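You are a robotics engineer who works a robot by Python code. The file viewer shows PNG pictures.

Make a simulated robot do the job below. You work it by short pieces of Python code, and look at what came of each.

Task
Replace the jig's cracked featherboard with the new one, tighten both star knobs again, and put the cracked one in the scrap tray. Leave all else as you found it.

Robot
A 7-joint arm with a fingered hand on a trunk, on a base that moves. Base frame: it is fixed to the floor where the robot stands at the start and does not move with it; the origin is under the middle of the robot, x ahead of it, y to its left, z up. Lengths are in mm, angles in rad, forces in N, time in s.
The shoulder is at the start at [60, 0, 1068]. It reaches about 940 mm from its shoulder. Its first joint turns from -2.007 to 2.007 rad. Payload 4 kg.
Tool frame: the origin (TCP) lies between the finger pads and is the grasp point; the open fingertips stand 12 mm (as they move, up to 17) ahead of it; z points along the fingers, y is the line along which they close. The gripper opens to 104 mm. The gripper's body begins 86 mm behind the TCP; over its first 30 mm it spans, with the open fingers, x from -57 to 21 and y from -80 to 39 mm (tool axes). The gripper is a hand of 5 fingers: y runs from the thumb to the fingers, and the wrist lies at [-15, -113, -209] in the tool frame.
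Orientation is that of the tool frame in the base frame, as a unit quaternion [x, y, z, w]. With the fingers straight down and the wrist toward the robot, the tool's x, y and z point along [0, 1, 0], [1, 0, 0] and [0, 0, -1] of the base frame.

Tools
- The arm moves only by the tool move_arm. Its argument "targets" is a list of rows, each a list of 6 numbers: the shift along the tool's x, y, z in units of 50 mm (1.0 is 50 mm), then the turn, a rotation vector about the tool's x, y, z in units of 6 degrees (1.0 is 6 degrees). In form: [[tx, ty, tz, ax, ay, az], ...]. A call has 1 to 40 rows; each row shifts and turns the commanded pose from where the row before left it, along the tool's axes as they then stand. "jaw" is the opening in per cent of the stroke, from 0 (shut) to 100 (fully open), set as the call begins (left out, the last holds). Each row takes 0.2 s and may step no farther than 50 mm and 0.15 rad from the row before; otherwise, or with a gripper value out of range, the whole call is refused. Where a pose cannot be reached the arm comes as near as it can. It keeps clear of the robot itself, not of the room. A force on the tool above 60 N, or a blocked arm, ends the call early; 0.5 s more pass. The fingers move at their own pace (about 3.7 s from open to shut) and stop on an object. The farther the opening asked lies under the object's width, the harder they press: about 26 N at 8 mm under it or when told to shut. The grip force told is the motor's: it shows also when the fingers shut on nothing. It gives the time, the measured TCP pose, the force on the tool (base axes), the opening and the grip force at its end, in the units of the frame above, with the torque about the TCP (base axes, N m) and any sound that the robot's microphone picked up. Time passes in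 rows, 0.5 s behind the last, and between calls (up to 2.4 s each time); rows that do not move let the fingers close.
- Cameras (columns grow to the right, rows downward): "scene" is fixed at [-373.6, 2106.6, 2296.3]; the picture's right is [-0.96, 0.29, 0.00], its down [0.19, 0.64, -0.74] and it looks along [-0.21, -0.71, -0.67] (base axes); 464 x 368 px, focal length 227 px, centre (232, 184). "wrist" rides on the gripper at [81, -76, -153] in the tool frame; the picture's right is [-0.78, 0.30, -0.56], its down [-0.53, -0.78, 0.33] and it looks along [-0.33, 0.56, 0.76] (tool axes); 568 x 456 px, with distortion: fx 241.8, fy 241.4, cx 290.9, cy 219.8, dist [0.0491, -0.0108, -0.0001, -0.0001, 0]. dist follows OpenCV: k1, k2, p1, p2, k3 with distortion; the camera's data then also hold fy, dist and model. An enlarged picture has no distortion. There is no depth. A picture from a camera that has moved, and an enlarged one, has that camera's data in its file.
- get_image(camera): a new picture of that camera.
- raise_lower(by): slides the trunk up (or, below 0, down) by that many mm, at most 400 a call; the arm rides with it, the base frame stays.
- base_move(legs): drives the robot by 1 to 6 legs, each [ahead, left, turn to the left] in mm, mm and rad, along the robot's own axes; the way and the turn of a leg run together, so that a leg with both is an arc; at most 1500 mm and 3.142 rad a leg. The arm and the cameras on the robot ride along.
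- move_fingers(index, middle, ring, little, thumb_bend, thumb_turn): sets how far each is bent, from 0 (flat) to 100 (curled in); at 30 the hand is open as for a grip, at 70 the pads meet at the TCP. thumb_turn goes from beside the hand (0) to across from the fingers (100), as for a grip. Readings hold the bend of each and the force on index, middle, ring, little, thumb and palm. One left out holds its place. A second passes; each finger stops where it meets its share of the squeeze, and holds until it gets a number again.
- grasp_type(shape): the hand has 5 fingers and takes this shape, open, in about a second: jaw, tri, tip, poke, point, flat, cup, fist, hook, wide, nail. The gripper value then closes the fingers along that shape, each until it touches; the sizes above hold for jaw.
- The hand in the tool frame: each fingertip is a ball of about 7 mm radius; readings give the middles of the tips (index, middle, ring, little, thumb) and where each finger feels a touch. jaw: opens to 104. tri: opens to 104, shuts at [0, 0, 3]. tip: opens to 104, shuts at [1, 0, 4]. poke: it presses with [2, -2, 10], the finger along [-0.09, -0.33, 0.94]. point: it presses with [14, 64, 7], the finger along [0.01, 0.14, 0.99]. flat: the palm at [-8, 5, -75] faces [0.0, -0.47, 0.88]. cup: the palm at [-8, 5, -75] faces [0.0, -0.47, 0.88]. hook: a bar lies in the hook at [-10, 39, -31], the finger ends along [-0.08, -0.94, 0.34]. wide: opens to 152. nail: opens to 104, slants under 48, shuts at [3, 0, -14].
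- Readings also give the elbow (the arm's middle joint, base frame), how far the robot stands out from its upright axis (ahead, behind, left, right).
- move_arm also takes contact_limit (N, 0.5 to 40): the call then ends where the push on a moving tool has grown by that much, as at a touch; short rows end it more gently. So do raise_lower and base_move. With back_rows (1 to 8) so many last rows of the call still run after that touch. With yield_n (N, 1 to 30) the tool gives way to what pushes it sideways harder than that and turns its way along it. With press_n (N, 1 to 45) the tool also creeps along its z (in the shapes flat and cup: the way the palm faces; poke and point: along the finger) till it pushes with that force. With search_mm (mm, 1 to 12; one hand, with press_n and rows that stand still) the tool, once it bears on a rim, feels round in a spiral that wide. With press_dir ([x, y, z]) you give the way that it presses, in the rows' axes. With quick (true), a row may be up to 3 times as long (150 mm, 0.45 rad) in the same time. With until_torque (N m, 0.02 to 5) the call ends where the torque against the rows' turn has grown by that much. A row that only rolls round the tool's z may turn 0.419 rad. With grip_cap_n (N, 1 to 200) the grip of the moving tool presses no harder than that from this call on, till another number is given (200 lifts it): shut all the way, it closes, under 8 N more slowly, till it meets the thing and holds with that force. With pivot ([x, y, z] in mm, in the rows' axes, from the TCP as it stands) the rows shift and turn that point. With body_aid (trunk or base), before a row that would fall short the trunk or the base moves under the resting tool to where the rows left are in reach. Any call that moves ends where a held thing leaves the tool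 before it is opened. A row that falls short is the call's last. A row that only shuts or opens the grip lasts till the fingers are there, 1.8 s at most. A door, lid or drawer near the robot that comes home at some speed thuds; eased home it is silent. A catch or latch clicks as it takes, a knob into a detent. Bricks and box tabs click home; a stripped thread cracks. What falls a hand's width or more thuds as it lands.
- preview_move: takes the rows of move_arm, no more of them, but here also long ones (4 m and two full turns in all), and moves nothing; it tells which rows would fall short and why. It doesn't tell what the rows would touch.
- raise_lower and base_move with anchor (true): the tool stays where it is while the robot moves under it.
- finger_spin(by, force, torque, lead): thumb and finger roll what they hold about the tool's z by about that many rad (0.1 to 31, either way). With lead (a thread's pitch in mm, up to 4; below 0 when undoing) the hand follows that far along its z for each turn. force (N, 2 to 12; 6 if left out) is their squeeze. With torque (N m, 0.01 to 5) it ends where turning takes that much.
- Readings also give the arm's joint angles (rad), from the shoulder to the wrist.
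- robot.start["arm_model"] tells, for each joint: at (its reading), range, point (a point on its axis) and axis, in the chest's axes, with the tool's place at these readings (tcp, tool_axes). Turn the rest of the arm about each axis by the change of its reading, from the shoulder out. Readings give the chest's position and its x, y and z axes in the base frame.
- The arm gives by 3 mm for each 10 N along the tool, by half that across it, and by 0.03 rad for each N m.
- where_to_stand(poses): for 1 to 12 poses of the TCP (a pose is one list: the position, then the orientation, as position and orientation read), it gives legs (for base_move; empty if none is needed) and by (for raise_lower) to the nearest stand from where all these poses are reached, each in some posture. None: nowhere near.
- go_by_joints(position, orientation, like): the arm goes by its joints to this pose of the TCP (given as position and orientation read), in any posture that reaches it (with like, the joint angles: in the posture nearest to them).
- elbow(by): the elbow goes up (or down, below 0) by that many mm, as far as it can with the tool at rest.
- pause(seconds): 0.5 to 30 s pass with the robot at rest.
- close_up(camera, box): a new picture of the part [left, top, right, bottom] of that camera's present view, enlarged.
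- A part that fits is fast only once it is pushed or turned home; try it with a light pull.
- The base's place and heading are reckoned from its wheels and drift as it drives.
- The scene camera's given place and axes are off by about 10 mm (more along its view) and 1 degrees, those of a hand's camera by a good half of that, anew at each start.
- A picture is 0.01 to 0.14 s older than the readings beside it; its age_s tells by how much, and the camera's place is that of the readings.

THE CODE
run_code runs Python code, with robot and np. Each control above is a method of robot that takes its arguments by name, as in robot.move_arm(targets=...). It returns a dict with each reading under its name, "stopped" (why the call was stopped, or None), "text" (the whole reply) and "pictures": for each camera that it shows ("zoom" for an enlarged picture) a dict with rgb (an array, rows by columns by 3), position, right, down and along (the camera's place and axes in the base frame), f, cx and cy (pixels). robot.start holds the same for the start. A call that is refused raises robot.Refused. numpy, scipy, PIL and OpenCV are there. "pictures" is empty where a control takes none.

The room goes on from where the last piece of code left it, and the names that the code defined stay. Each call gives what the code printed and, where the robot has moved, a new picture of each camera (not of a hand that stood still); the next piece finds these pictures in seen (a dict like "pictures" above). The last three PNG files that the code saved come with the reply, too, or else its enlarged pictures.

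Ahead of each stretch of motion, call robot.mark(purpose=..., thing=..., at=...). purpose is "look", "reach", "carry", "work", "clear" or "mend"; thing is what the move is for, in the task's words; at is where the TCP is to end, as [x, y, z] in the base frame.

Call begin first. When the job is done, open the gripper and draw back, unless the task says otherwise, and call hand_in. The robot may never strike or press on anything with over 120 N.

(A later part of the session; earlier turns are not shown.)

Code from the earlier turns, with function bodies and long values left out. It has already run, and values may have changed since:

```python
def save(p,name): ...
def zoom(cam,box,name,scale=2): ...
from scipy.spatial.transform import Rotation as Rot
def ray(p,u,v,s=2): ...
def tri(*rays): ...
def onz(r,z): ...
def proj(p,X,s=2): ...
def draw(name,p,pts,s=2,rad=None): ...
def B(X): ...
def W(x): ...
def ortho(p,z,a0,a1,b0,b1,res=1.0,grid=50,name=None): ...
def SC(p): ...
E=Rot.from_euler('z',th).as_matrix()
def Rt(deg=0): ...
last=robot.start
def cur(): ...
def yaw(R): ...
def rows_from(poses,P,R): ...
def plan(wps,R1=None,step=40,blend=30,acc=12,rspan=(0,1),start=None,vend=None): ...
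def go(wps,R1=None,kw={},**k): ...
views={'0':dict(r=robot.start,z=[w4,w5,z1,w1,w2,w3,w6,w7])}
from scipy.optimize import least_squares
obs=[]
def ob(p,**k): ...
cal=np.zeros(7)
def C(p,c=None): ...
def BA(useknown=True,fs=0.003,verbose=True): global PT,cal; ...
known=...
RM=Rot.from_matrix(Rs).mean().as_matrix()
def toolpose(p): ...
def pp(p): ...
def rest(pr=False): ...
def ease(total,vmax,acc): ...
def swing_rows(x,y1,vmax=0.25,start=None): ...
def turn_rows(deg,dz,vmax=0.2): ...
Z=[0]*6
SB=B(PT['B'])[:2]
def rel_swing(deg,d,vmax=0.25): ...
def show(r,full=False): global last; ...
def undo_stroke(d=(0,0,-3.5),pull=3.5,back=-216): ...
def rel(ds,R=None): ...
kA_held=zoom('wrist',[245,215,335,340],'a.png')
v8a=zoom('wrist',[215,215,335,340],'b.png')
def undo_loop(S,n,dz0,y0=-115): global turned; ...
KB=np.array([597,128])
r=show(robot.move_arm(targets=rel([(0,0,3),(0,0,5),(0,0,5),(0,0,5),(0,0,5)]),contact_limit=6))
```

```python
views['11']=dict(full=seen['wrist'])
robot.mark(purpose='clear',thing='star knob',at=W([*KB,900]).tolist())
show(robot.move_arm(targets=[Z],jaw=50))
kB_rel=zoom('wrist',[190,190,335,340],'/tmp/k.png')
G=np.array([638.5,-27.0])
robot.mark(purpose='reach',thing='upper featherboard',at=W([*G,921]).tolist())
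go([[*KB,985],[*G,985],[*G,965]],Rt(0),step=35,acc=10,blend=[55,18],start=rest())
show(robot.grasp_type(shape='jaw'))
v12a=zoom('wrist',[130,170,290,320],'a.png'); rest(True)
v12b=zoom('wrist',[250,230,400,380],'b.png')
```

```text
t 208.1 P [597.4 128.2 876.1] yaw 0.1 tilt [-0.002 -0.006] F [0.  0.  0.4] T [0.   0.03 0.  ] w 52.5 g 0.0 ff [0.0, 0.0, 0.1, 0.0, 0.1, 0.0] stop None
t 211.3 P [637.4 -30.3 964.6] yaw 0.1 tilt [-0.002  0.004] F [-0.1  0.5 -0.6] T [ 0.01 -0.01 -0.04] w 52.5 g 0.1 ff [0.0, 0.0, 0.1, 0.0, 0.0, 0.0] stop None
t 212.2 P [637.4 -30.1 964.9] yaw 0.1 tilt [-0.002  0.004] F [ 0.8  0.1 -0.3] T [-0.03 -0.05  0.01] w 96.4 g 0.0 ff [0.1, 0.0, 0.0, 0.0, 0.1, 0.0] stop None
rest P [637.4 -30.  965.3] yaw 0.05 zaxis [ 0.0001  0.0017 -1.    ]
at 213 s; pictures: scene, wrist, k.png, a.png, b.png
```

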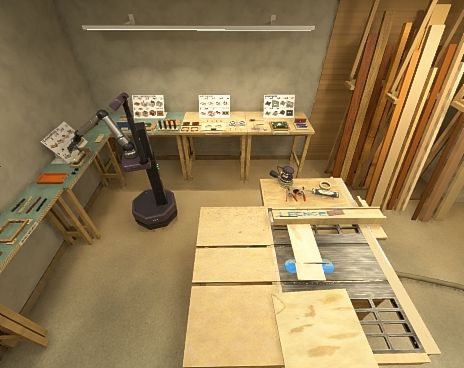

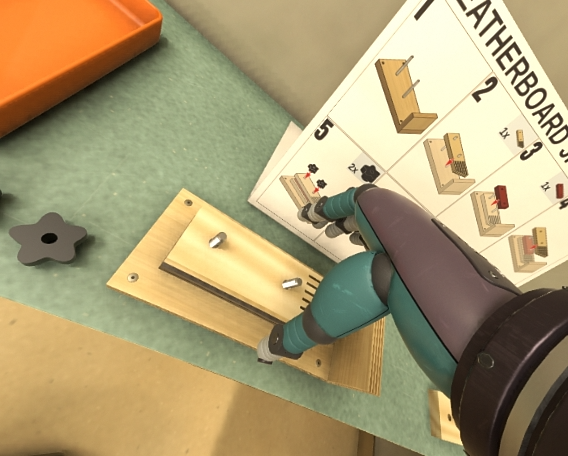

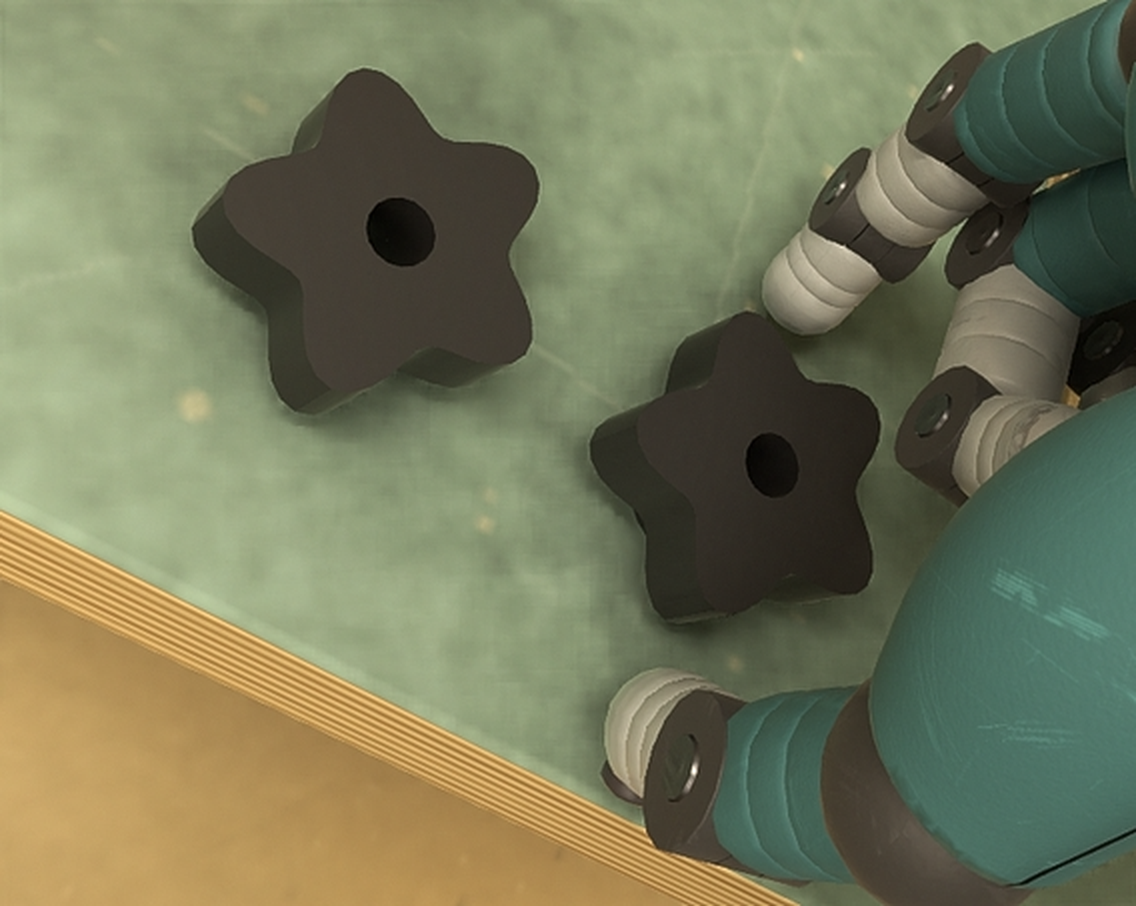

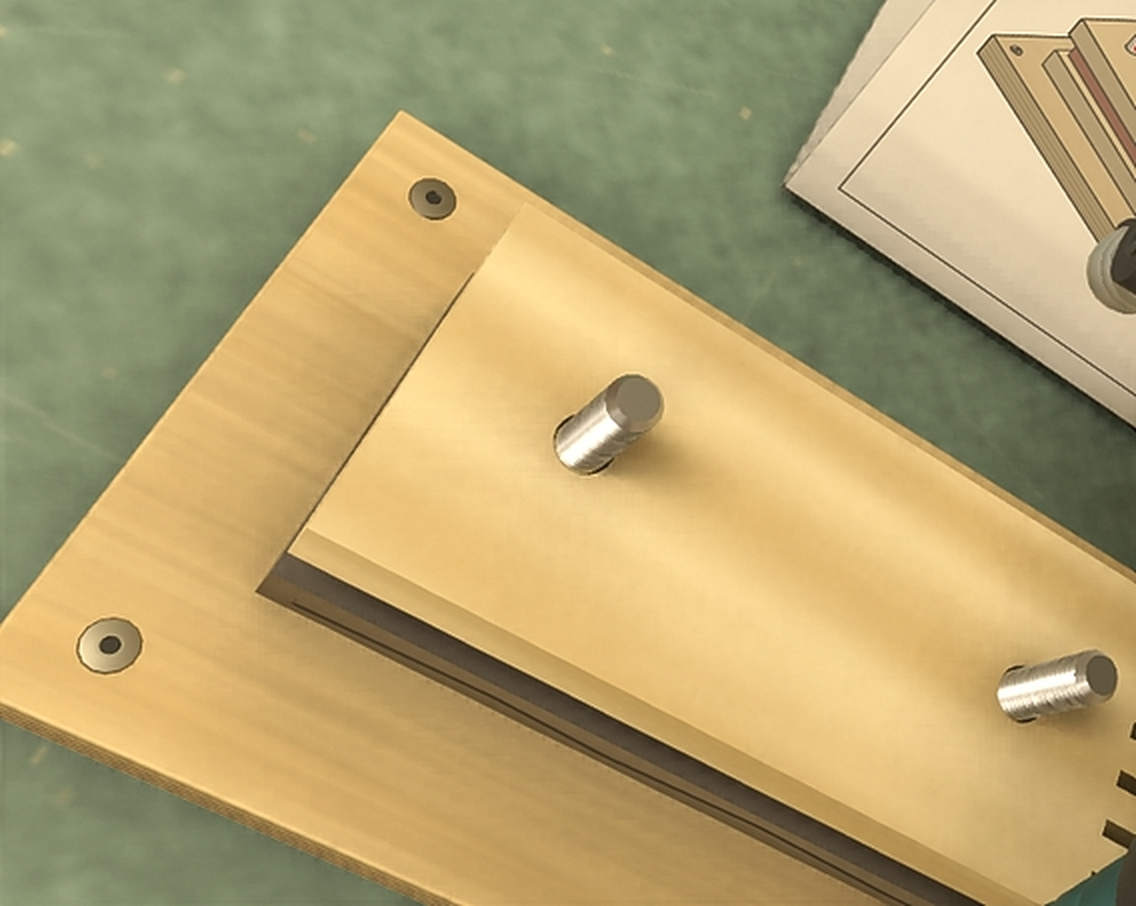

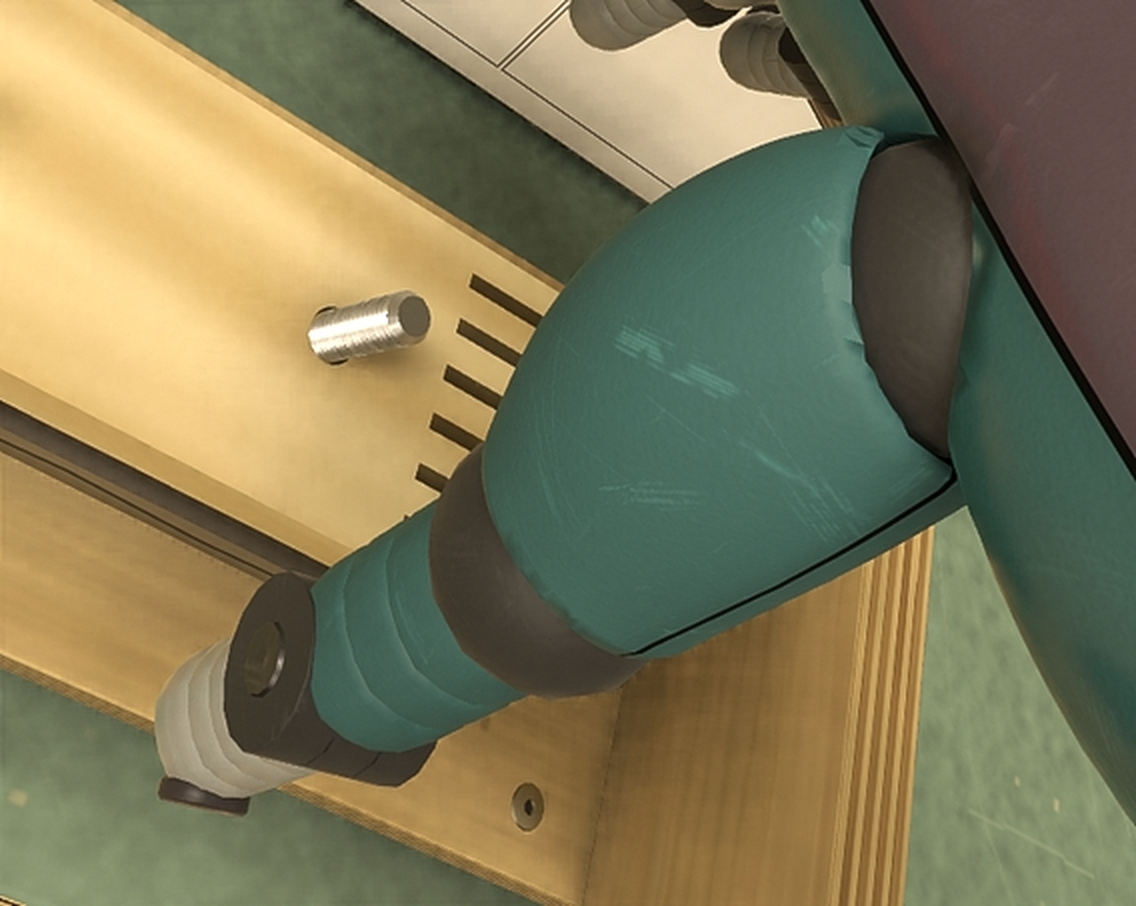

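```python
ob(v12a,A=(638,398),B=(1101,674),sFL=(110,645),sBL=(432,199),shc=(838,188),cb=(256,591))
ob(v12b,B=(414,316),sFR=(528,807))
ob(v8a,B=(679,416)); ob(kA_held,sFL=(181,152),baseFL=(170,51),ct=(249,246))
tM=np.array([80.7,-76.5,-152.5])
def CV(p,c,dv):
    """camera with mount correction c and tool-pose correction dv (base axes, about the TCP)"""
    q=C(p,c); Rc=np.array([p['right'],p['down'],p['along']]).T; P=p['position']-Rc@(RM.T@tM)
    dR=Rot.from_rotvec(dv[3:]).as_matrix()
    q['position']=P+dv[:3]+dR@(q['position']-P)
    for k in('right','down','along'): q[k]=dR@q[k]
    return q
SG=np.array([.8,.8,.8,.002,.002,.002])
level=[['A','B'],['sFL','sFR','sBL','knot','cb'],['topFL','tipB','tipF']]
def BA(fs=0.003):
    global cal,PT
    names=sorted({n for n,p,_ in obs if len({tuple(q['position']) for m,q,_ in obs if m==n})>1})
    X0=np.array([tri(*[ray(C(p),*uv) for m,p,uv in obs if m==n])[0] for n in names])
    O=[(names.index(n),p,uv) for n,p,uv in obs if n in names]
    vk=sorted({tuple(p['position']) for _,p,_ in O})
    def res(x):
        c=x[:7]; X=x[7:7+3*len(names)].reshape(-1,3); dv=x[7+3*len(names):].reshape(-1,6); out=[]; cache={}
        for i,p,uv in O:
            if id(p) not in cache: cache[id(p)]=CV(p,c,dv[vk.index(tuple(p['position']))])
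            out+=list((proj(cache[id(p)],X[i])-uv)/1.0)
        out+=list(c[:3]/np.array([5,5,8]))+list(c[3:6]/0.01)+[c[6]/fs]+list((dv/SG).ravel())
        for g in level:
            z=np.array([X[names.index(n),2] for n in g if n in names]); out+=list((z-z.mean())/0.2)
        for Xw,p,uv,sg in known:
            q=C(p,c); out+=list((proj(q,Xw)-uv)/(2*q['f'])*((Xw-q['position'])@q['along'])/sg)
        return np.array(out)
    s=least_squares(res,np.r_[cal,X0.ravel(),np.zeros(6*len(vk))],x_scale='jac',loss='soft_l1',f_scale=2)
    cal=s.x[:7]; X=s.x[7:7+3*len(names)].reshape(-1,3); PT=dict(zip(names,X))
    sd=np.sqrt(np.diag(np.linalg.inv(s.jac.T@s.jac)))
    print('cal',cal.round(4),'sd',sd[:7].round(4),'rms',np.sqrt(np.mean(s.fun[:2*len(O)]**2)).round(2))
    for i,n in enumerate(names): print(n,(X[i]@E).round(2),sd[7+3*i:10+3*i].round(1),max(np.abs(s.fun[2*j:2*j+2]).max() for j,o in enumerate(O) if o[0]==i).round(1))
    print(s.x[7+3*len(names):].reshape(-1,6).round(4))
BA()
def loc(*items):
    """items: (picture, {name:(u,v)}); returns corrected tool pose"""
    def res(dv):
        out=list(dv/SG)
        for p,k in items:
            q=CV(p,cal,dv)
            for n,uv in k.items(): out+=list((proj(q,PT[n])-np.array(uv))/1.2)
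        return np.array(out)
    s=least_squares(res,np.zeros(6),x_scale=SG); P,R=toolpose(items[0][0])
    P=P+s.x[:3]; R=Rot.from_rotvec(s.x[3:]).as_matrix()@R
    print('loc P',(P@E).round(2),'yaw %.2f'%yaw(R),'tilt',(R[:,2]@E)[:2].round(4),'res',s.fun.round(1))
    return P,R,s.x
Pl,Rl,dv=loc((v12a,dict(A=(638,398),B=(1101,674),sFL=(110,645),sBL=(432,199),shc=(838,188))),(v12b,dict(sFR=(528,807))))
```

```text
cal [ -3.9039  -5.7956 -11.4932  -0.0002   0.0095   0.0008  -0.0014] sd [0.6362 0.6096 1.0407 0.0021 0.0018 0.0023 0.0023] rms 0.54
A [638.86  30.36 945.24] [0.3 0.4 1. ] 0.8
B [638.39 -49.48 945.2 ] [0.3 0.3 1. ] 1.5
baseFL [584.52  80.03 878.22] [0.4 0.4 1. ] 0.5
cb [611.27  55.27 878.62] [0.4 0.4 1. ] 0.7
cross [800.94 -97.6  986.07] [0.7 0.6 1. ] 0.8
ct [611.21  55.29 893.35] [0.4 0.4 1. ] 2.6
knot [ 605.28 -130.11  878.62] [0.5 0.5 1. ] 0.4
p1 [ 846.41  -26.47 1063.06] [1.2 0.7 1.1] 0.3
p2 [ 842.55  -47.91 1056.03] [1.1 0.7 1.1] 0.1
sBL [681.94  66.95 878.67] [0.4 0.4 1. ] 0.5
sFL [596.23  67.4  878.7 ] [0.4 0.4 1. ] 0.8
sFR [ 595.12 -144.15  878.69] [0.5 0.5 1. ] 0.4
shc [737.02   2.56 872.4 ] [0.5 0.5 1.1] 1.7
tipB [ 666.03 -140.19  923.14] [0.5 0.5 1. ] 0.4
tipF [ 610.34 -114.87  923.23] [0.5 0.4 1. ] 0.6
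top2 [ 867.41  -98.83 1099.11] [1.2 0.9 1.1] 0.5
topFL [611.07  55.22 923.18] [0.4 0.4 1. ] 2.3
[[-0.1201  0.279   0.2273  0.0027  0.0005  0.0002]
 [ 1.0226 -0.9349 -0.087  -0.0021  0.0003 -0.0002]
 [ 0.4911  0.6458  0.4721 -0.0007 -0.0008 -0.    ]
 [-0.7765 -1.3487 -0.4135 -0.0006  0.0005  0.0007]
 [-1.0104  0.1769 -0.4642  0.0008 -0.0009 -0.001 ]
 [ 1.0778  0.5532  0.0506 -0.0016 -0.0018 -0.0004]
 [-0.6309  0.2014  0.6318  0.0006  0.001   0.0002]
 [-0.1196 -0.1535 -0.161   0.0009  0.0003  0.0008]
 [ 0.3053  0.1365 -0.1963  0.     -0.     -0.    ]
 [-0.1468  0.083  -0.028  -0.0006  0.0002 -0.0004]]
loc P [636.26 -29.81 964.21] yaw -0.00 tilt [0.0007 0.0027] res [-1.3  0.2 -0.6  0.4 -0.4 -0.4  0.2  0.5 -0.2  0.2 -0.6 -0.2  0.2 -0.2  0.5  0.4 -0.1 -0.3]
at 213 s; pictures: none, as the robot has not moved
```

```python
SA=(PT['A']@E)[:2]; SB=(PT['B']@E)[:2]; JY=-0.31
G=np.array([638.5,-25.0])
robot.mark(purpose='reach',thing='upper featherboard',at=W([*G,921.5]).tolist())
go([[*G,921.5]],Rt(JY),start=(Pl,Rl),step=14,acc=6,kw=dict(jaw=66))
show(robot.move_arm(targets=[Z],jaw=43,grip_cap_n=20)); print(last['fingertips'])
u1a=zoom('wrist',[120,150,290,320],'a.png'); rest(True)
u1b=zoom('wrist',[250,200,390,400],'b.png')
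```

```text
t 214.4 P [639.8 -23.3 921.5] yaw 0.1 tilt [-0.002  0.004] F [ 0.6 -0.2 -0.4] T [-0.03  0.    0.  ] w 69.4 g 0.1 ff [0.1, 0.0, 0.0, 0.1, 0.0, 0.0] stop None
t 215.6 P [639.9 -23.6 921.6] yaw 0.2 tilt [-0.     0.003] F [-0.9  0.  -0.1] T [ 0.01 -0.01  0.05] w 48.2 g 14.9 ff [9.0, 5.5, 2.8, 0.0, 18.0, 0.0] stop None
      touch [[5.9, 28.9, 3.2], [-10.9, 28.1, 4.6], [-26.7, 26.8, -0.8], None, [-0.3, -28.8, 2.8]]
[[6.0, 32.4, 3.6], [-11.4, 32.1, 4.0], [-27.2, 31.6, -0.5], [-42.7, 28.8, -11.8], [0.9, -32.7, 2.7]]
rest P [639.6 -23.7 921.5] yaw 0.07 zaxis [-0.0015  0.0015 -1.    ]
at 216 s; pictures: scene, wrist, a.png, b.png
```

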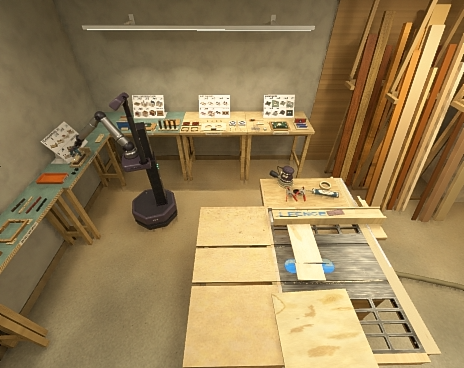

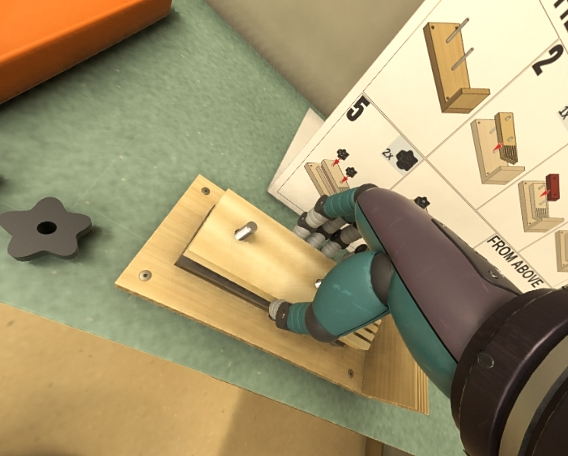

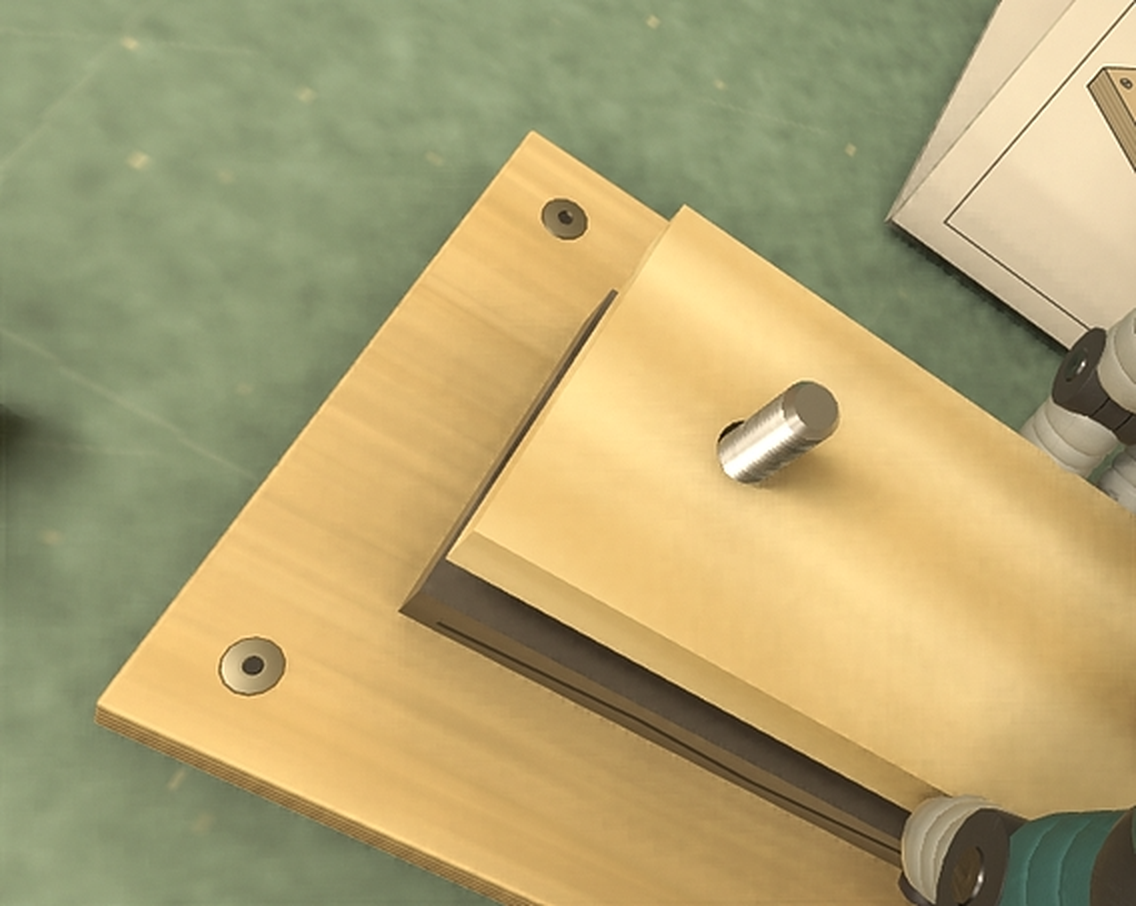

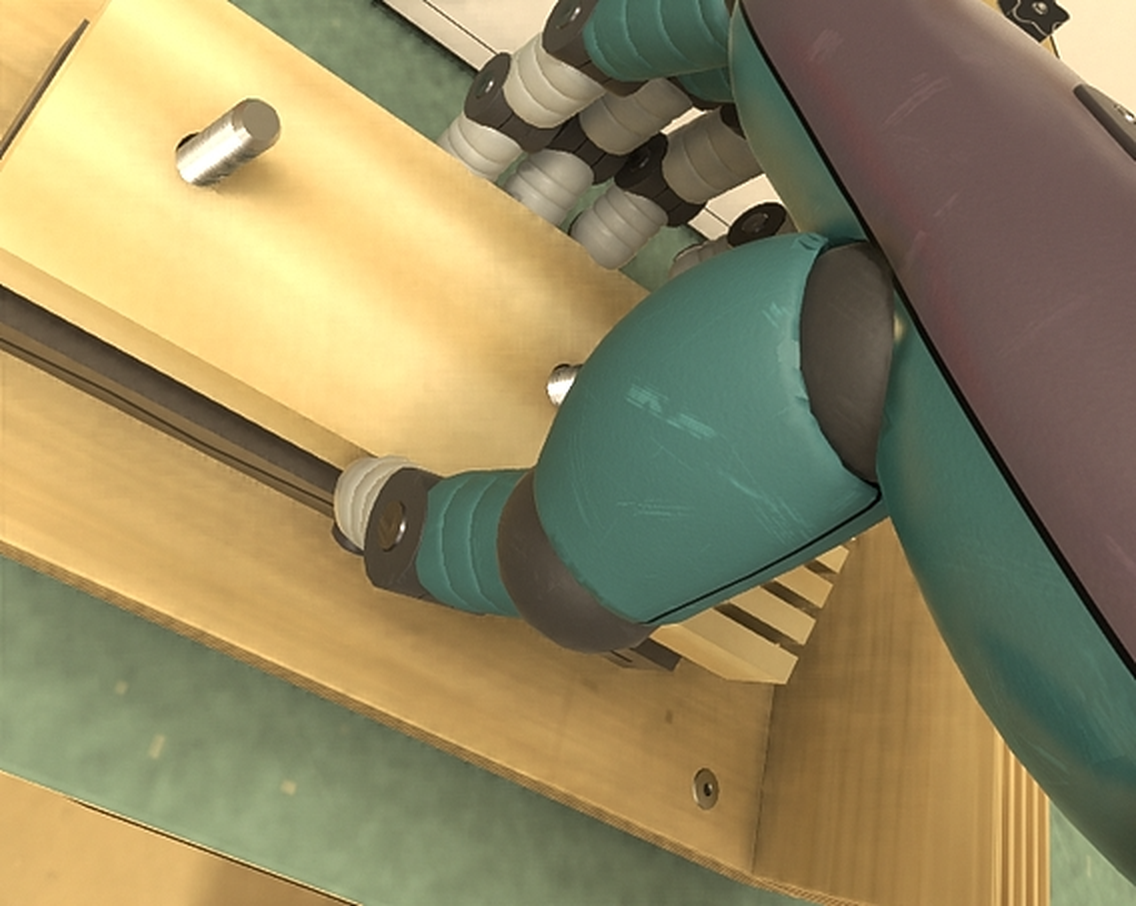

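```python
UP=np.array([750,118]); UY=50
robot.mark(purpose='carry',thing='upper featherboard',at=W([*UP,874]).tolist())
r=show(robot.move_arm(targets=rel([(0,0,3)]+[(0,0,5)]*9),contact_limit=10))
u2a=zoom('wrist',[120,150,290,320],'a.png'); rest(True)
u2b=zoom('wrist',[250,200,390,400],'b.png')
zoom('scene',[60,145,90,172],'c.png');
```

```text
t 218.1 P [639.5 -23.3 968.5] yaw -0.5 tilt [-0.     0.003] F [-0.1 -0.3 -0.6] T [-0.01 -0.01 -0.01] w 48.8 g 13.9 ff [7.4, 4.1, 2.0, 0.0, 13.5, 0.1] stop None
      touch [[5.2, 28.4, 3.3], [-11.3, 28.3, 4.3], [-26.8, 26.6, -0.3], None, [-0.3, -27.3, 3.3]]
rest P [639.4 -22.9 968.5] yaw -0.37 zaxis [-0.0022  0.004  -1.    ]
at 218 s; pictures: scene, wrist, a.png, b.png, c.png
```

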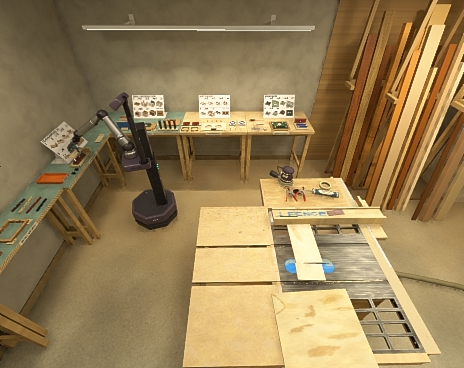

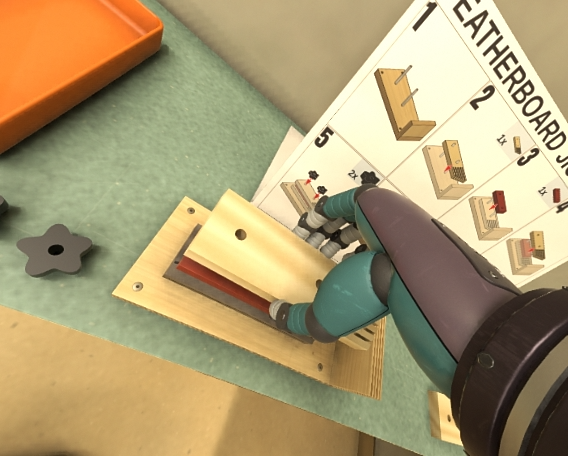

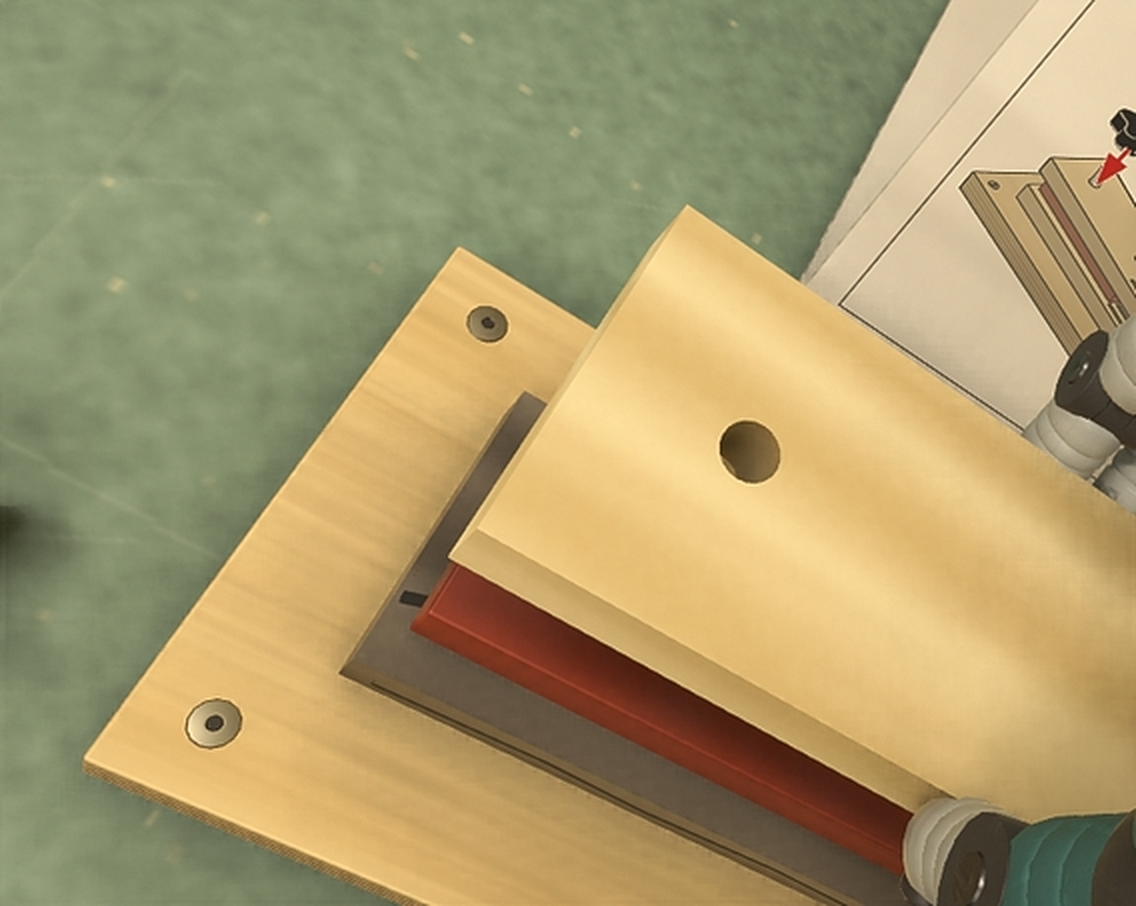

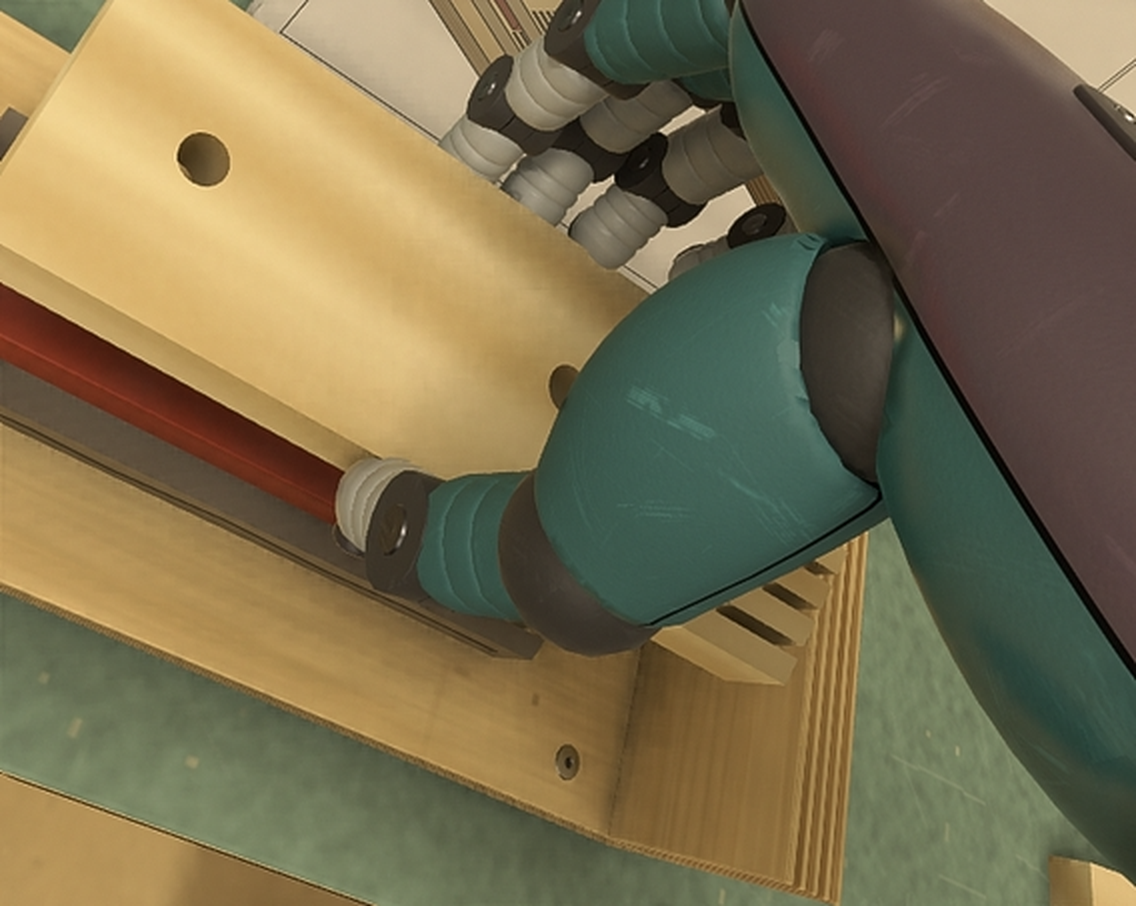

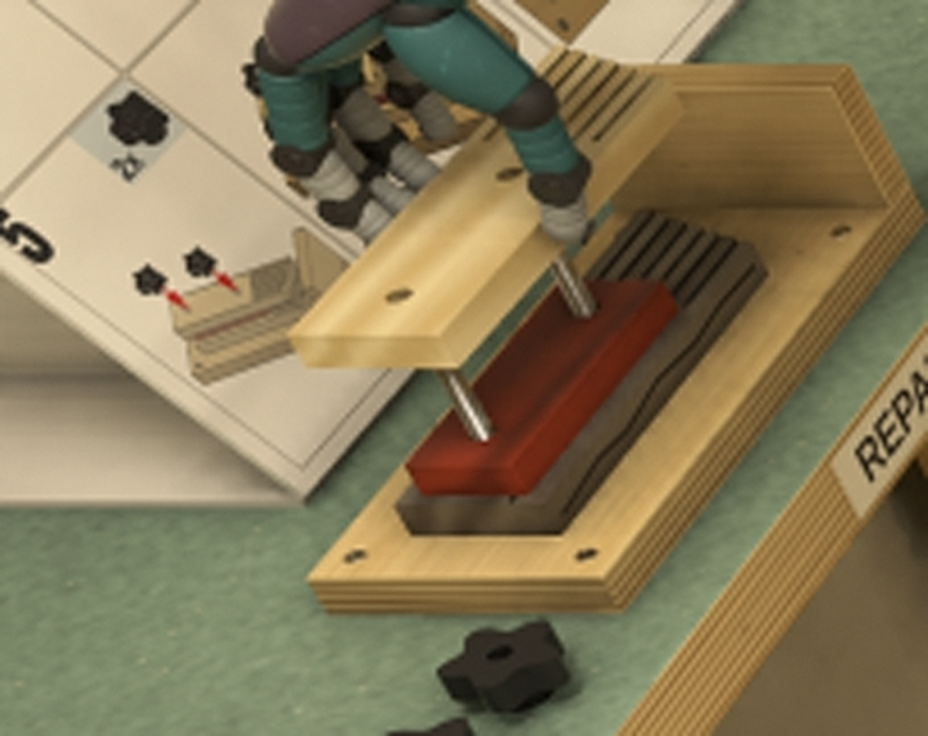

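```python
def integrate(rows,P,R):
    out=[]
    for r in rows:
        P=P+R@np.array(r[:3])*50; R=R@Rot.from_rotvec(np.radians(6)*np.array(r[3:])).as_matrix(); out.append((P,R))
    return out
def boxpts(lo,hi,n=(14,5,2)):
    return np.stack(np.meshgrid(*[np.linspace(l,h,k) for l,h,k in zip(lo,hi,n)]),-1).reshape(-1,3)
boardpts=boxpts([-116,-28,-2],[80,28,13],(30,7,2)); boardpts=boardpts[boardpts[:,0]>-104-boardpts[:,1]*.45]
handpts=np.vstack([boxpts([-52,30,-60],[16,58,11],(6,3,5)),boxpts([-10,-52,-40],[10,-30,11],(2,3,4)),boxpts([-58,-80,-129],[24,50,-70],(4,6,3)),boxpts([-80,-180,-270],[105,-50,-140],(5,5,4))])
OBST=dict(jig=([584,-180,860],[694,81,879]),stack=([611,-141,878],[667,56,909]),studA=([634,26,878],[643,35,946]),studB=([634,-54,878],[643,-45,946]),fence=([583,-180,860],[694,-160,936]),tray=([635,210,860],[880,345,898]),kA=([575,168,860],[619,212,881]),kB=([575,106,860],[619,150,881]),new=([590,-585,860],[665,-380,876]))
def clearance(rows,start,pts):
    best={}
    for P,R in integrate(rows,*start):
        X=(P+pts@R.T)@E
        for n,(lo,hi) in OBST.items():
            best[n]=min(best.get(n,1e9),np.linalg.norm(np.maximum(np.maximum(np.array(lo)-X,X-np.array(hi)),0),axis=1).min())
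        dn=(733+(X[:,2]-872)*.575-X[:,0])*.867
        best['sheet']=min(best.get('sheet',1e9),np.hypot(np.maximum(dn,0),np.maximum(np.maximum(X[:,1]-14,-415-X[:,1]),0)).min())
        best['wall']=min(best.get('wall',1e9),(940-X[:,0]).min())
    return {k:round(float(v)) for k,v in best.items()}
Pu,Ru,dvu=loc((u2a,dict(sFL=(214,723),sBL=(487,324),shc=(838,304),baseFL=(83,758))),(u2b,dict(sFR=(567,762))))
Pu1,Ru1,dvu1=loc((u1a,dict(sFL=(252,666),sBL=(564,219),shc=(945,223),baseFL=(98,704),A=(816,405))),(u1b,dict(sFR=(706,789))))
rows=plan([[660,90,978],[*UP,950],[*UP,884]],Rt(UY),start=(Pu,Ru),step=25,acc=8,blend=[50,40],rspan=(.1,.8),vend=6)
cl=clearance(rows,(Pu,Ru),np.vstack([boardpts,handpts])); print(cl,len(rows),robot.preview_move(targets=rows)['text'][:80])
if min(cl.values())>=9:
    show(robot.move_arm(targets=rows))
    if not last['stopped']: show(robot.move_arm(targets=rel([(0,0,-3)]*2+[(0,0,-1.3)]*7),contact_limit=3))
u3a=zoom('wrist',[120,150,290,320],'a.png'); rest(True)
u3b=zoom('wrist',[250,200,390,400],'b.png')
```

```text
loc P [639.83 -23.2  968.88] yaw -0.44 tilt [-0.0016  0.0038] res [ 0.4 -0.5  0.5 -0.2 -0.3 -0.5 -0.8 -0.2 -0.2 -0.2  0.8  0.3  0.6  0.1 -0.  -0. ]
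loc P [638.89 -22.73 921.45] yaw 0.08 tilt [-0.      0.0022] res [-0.6  1.4 -0.   0.2 -0.8  0.1  0.1 -0.3  0.3 -0.1 -0.2 -0.7 -0.4 -0.2 -0.1  0.9  0.2  0. ]
{'jig': 15, 'stack': 44, 'studA': 10, 'studB': 10, 'fence': 32, 'tray': 19, 'kA': 55, 'kB': 52, 'new': 258, 'sheet': 9, 'wall': 83} 14 every row is in reach
fingertips at the last pose, as now bent (base frame): [[7
t 221.4 P [749.2 118.5 884.8] yaw 50.1 tilt [ 0.001 -0.004] F [ 0.5 -0.5 -1.1] T [0.01 0.02 0.  ] w 48.9 g 13.0 ff [6.6, 3.9, 2.0, 0.0, 12.8, 0.0] stop None
      touch [[4.6, 28.3, 4.2], [-10.5, 28.6, 3.8], [-26.6, 27.4, 0.0], None, [0.0, -28.0, 3.5]]
t 223.8 P [750.5 117.6 872.8] yaw 50.1 tilt [-0.    -0.002] F [ 0.3 -0.6  1.4] T [ 0.03  0.01 -0.01] w 48.9 g 13.0 ff [6.7, 3.8, 2.0, 0.0, 12.8, 0.0] stop stopped in row 9: the force on the tool changed by as much as was asked; the commanded pose now lies on the row's line, as far along as the tool got
      touch [[5.7, 27.9, 4.5], [-10.9, 28.8, 3.6], [-27.1, 26.9, -0.3], None, [0.0, -27.9, 3.6]]
      stopped in row 9 the force on the tool changed by as much as was asked; the commanded pose now lies on the row's line, as far along as the tool got
rest P [750.  118.1 873.4] yaw 50.07 zaxis [ 0.0038 -0.0033 -1.    ]
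at 224 s; pictures: scene, wrist, a.png, b.png
```

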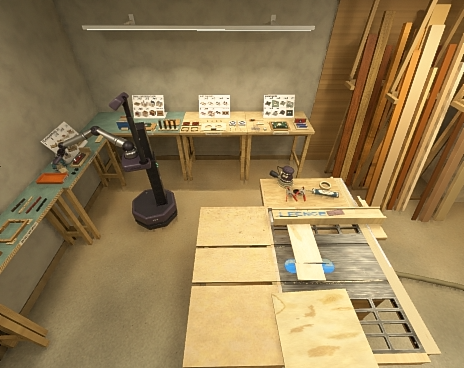

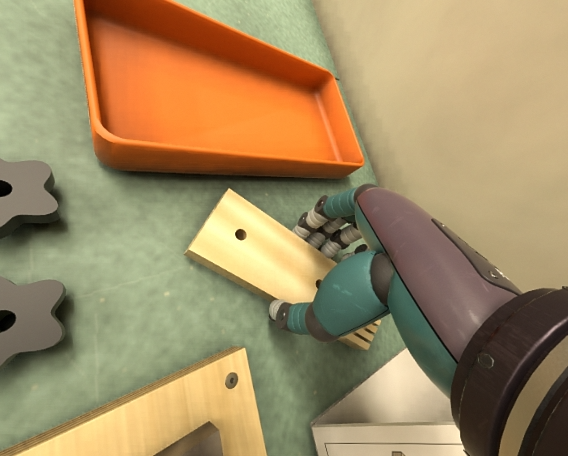

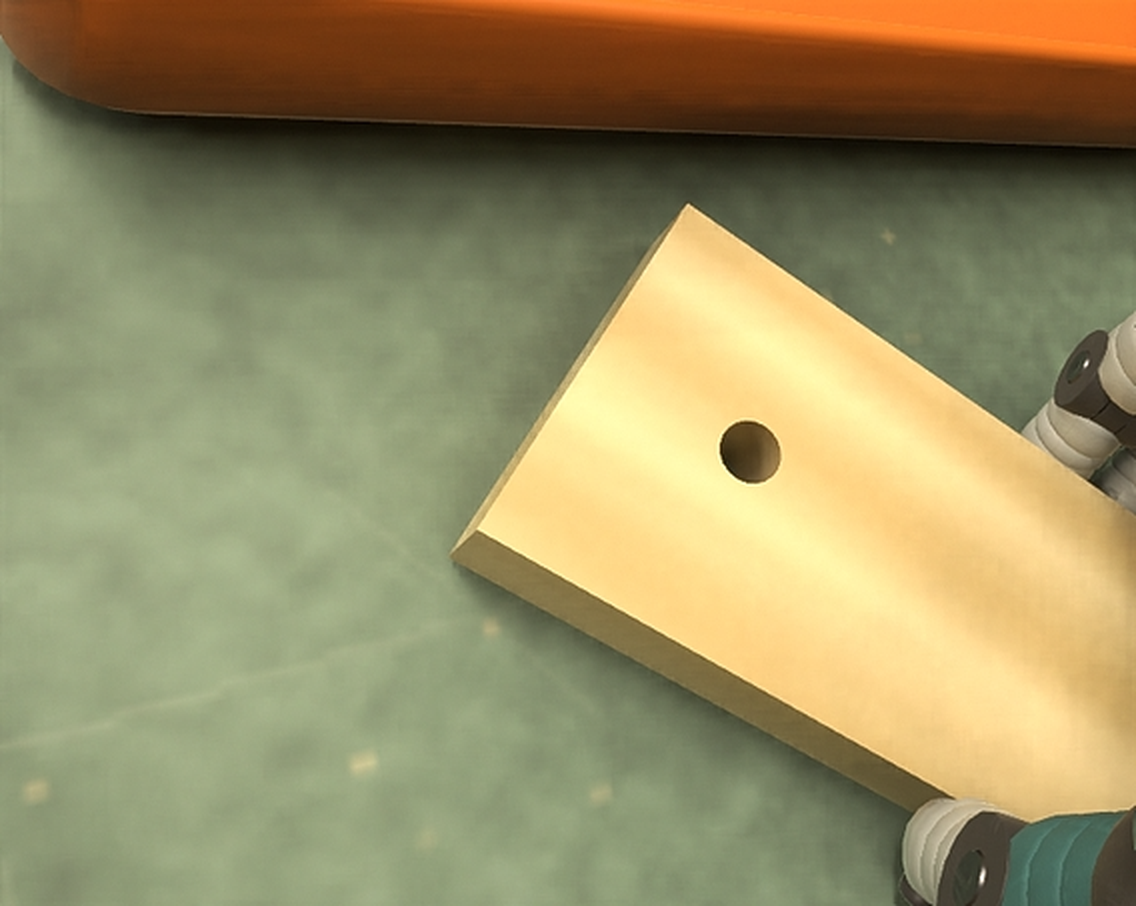

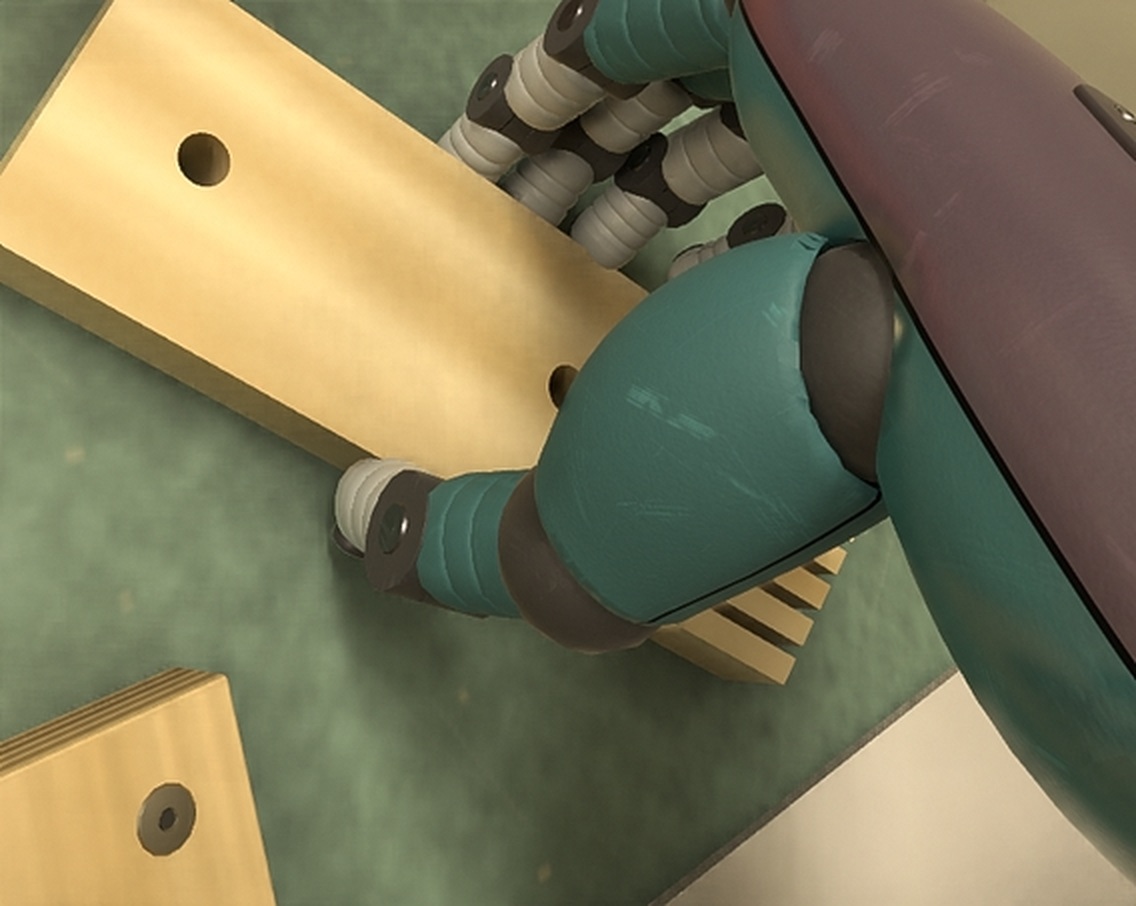

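```python
views['13']=dict(full=seen['wrist'],z=[zoom('wrist',[60,0,380,200],'/tmp/tray2.png')])
Pup,Rup=toolpose(u3a)
robot.mark(purpose='clear',thing='upper featherboard',at=W([*UP,900]).tolist())
show(robot.move_arm(targets=[Z],jaw=66))
u4a=zoom('wrist',[120,150,290,320],'/tmp/x.png'); u4b=zoom('wrist',[250,200,390,400],'c.png')
robot.mark(purpose='reach',thing='red spacer',at=W([*G,906.7]).tolist())
st_=(W([750.2,118,873.2]),Rt(50.05))
rows=plan([[*UP,965],[660,70,985],[*G,972],[*G,930]],Rt(JY),start=st_,step=35,acc=10,blend=[50,40,22],rspan=(.12,.8),vend=8)
cl=clearance(rows,st_,handpts); print(cl)
if min(cl.values())>=8: show(robot.move_arm(targets=rows))
s1a=zoom('wrist',[120,150,290,320],'a.png'); rest(True)
s1b=zoom('wrist',[250,200,390,400],'b.png')
```

```text
t 224.8 P [750.5 117.6 872.6] yaw 50.1 tilt [ 0.001 -0.004] F [-0.2  0.1  0.2] T [ 0.01 -0.01  0.01] w 71.7 g 0.0 ff [0.1, 0.0, 0.0, 0.0, 0.0, 0.0] stop None
{'jig': 16, 'stack': 10, 'studA': 26, 'studB': 25, 'fence': 83, 'tray': 37, 'kA': 123, 'kB': 93, 'new': 306, 'sheet': 29, 'wall': 113}
t 227.8 P [637.8 -26.6 931. ] yaw -0.1 tilt [-0.002  0.001] F [-0.2  0.5 -0.8] T [-0.04  0.01  0.  ] w 71.9 g 0.1 ff [0.0, 0.1, 0.0, 0.0, 0.0, 0.0] stop None
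rest P [638.  -25.5 930.5] yaw -0.18 zaxis [-0.0027  0.0026 -1.    ]
at 228 s; pictures: scene, wrist, c.png, a.png, b.png
```

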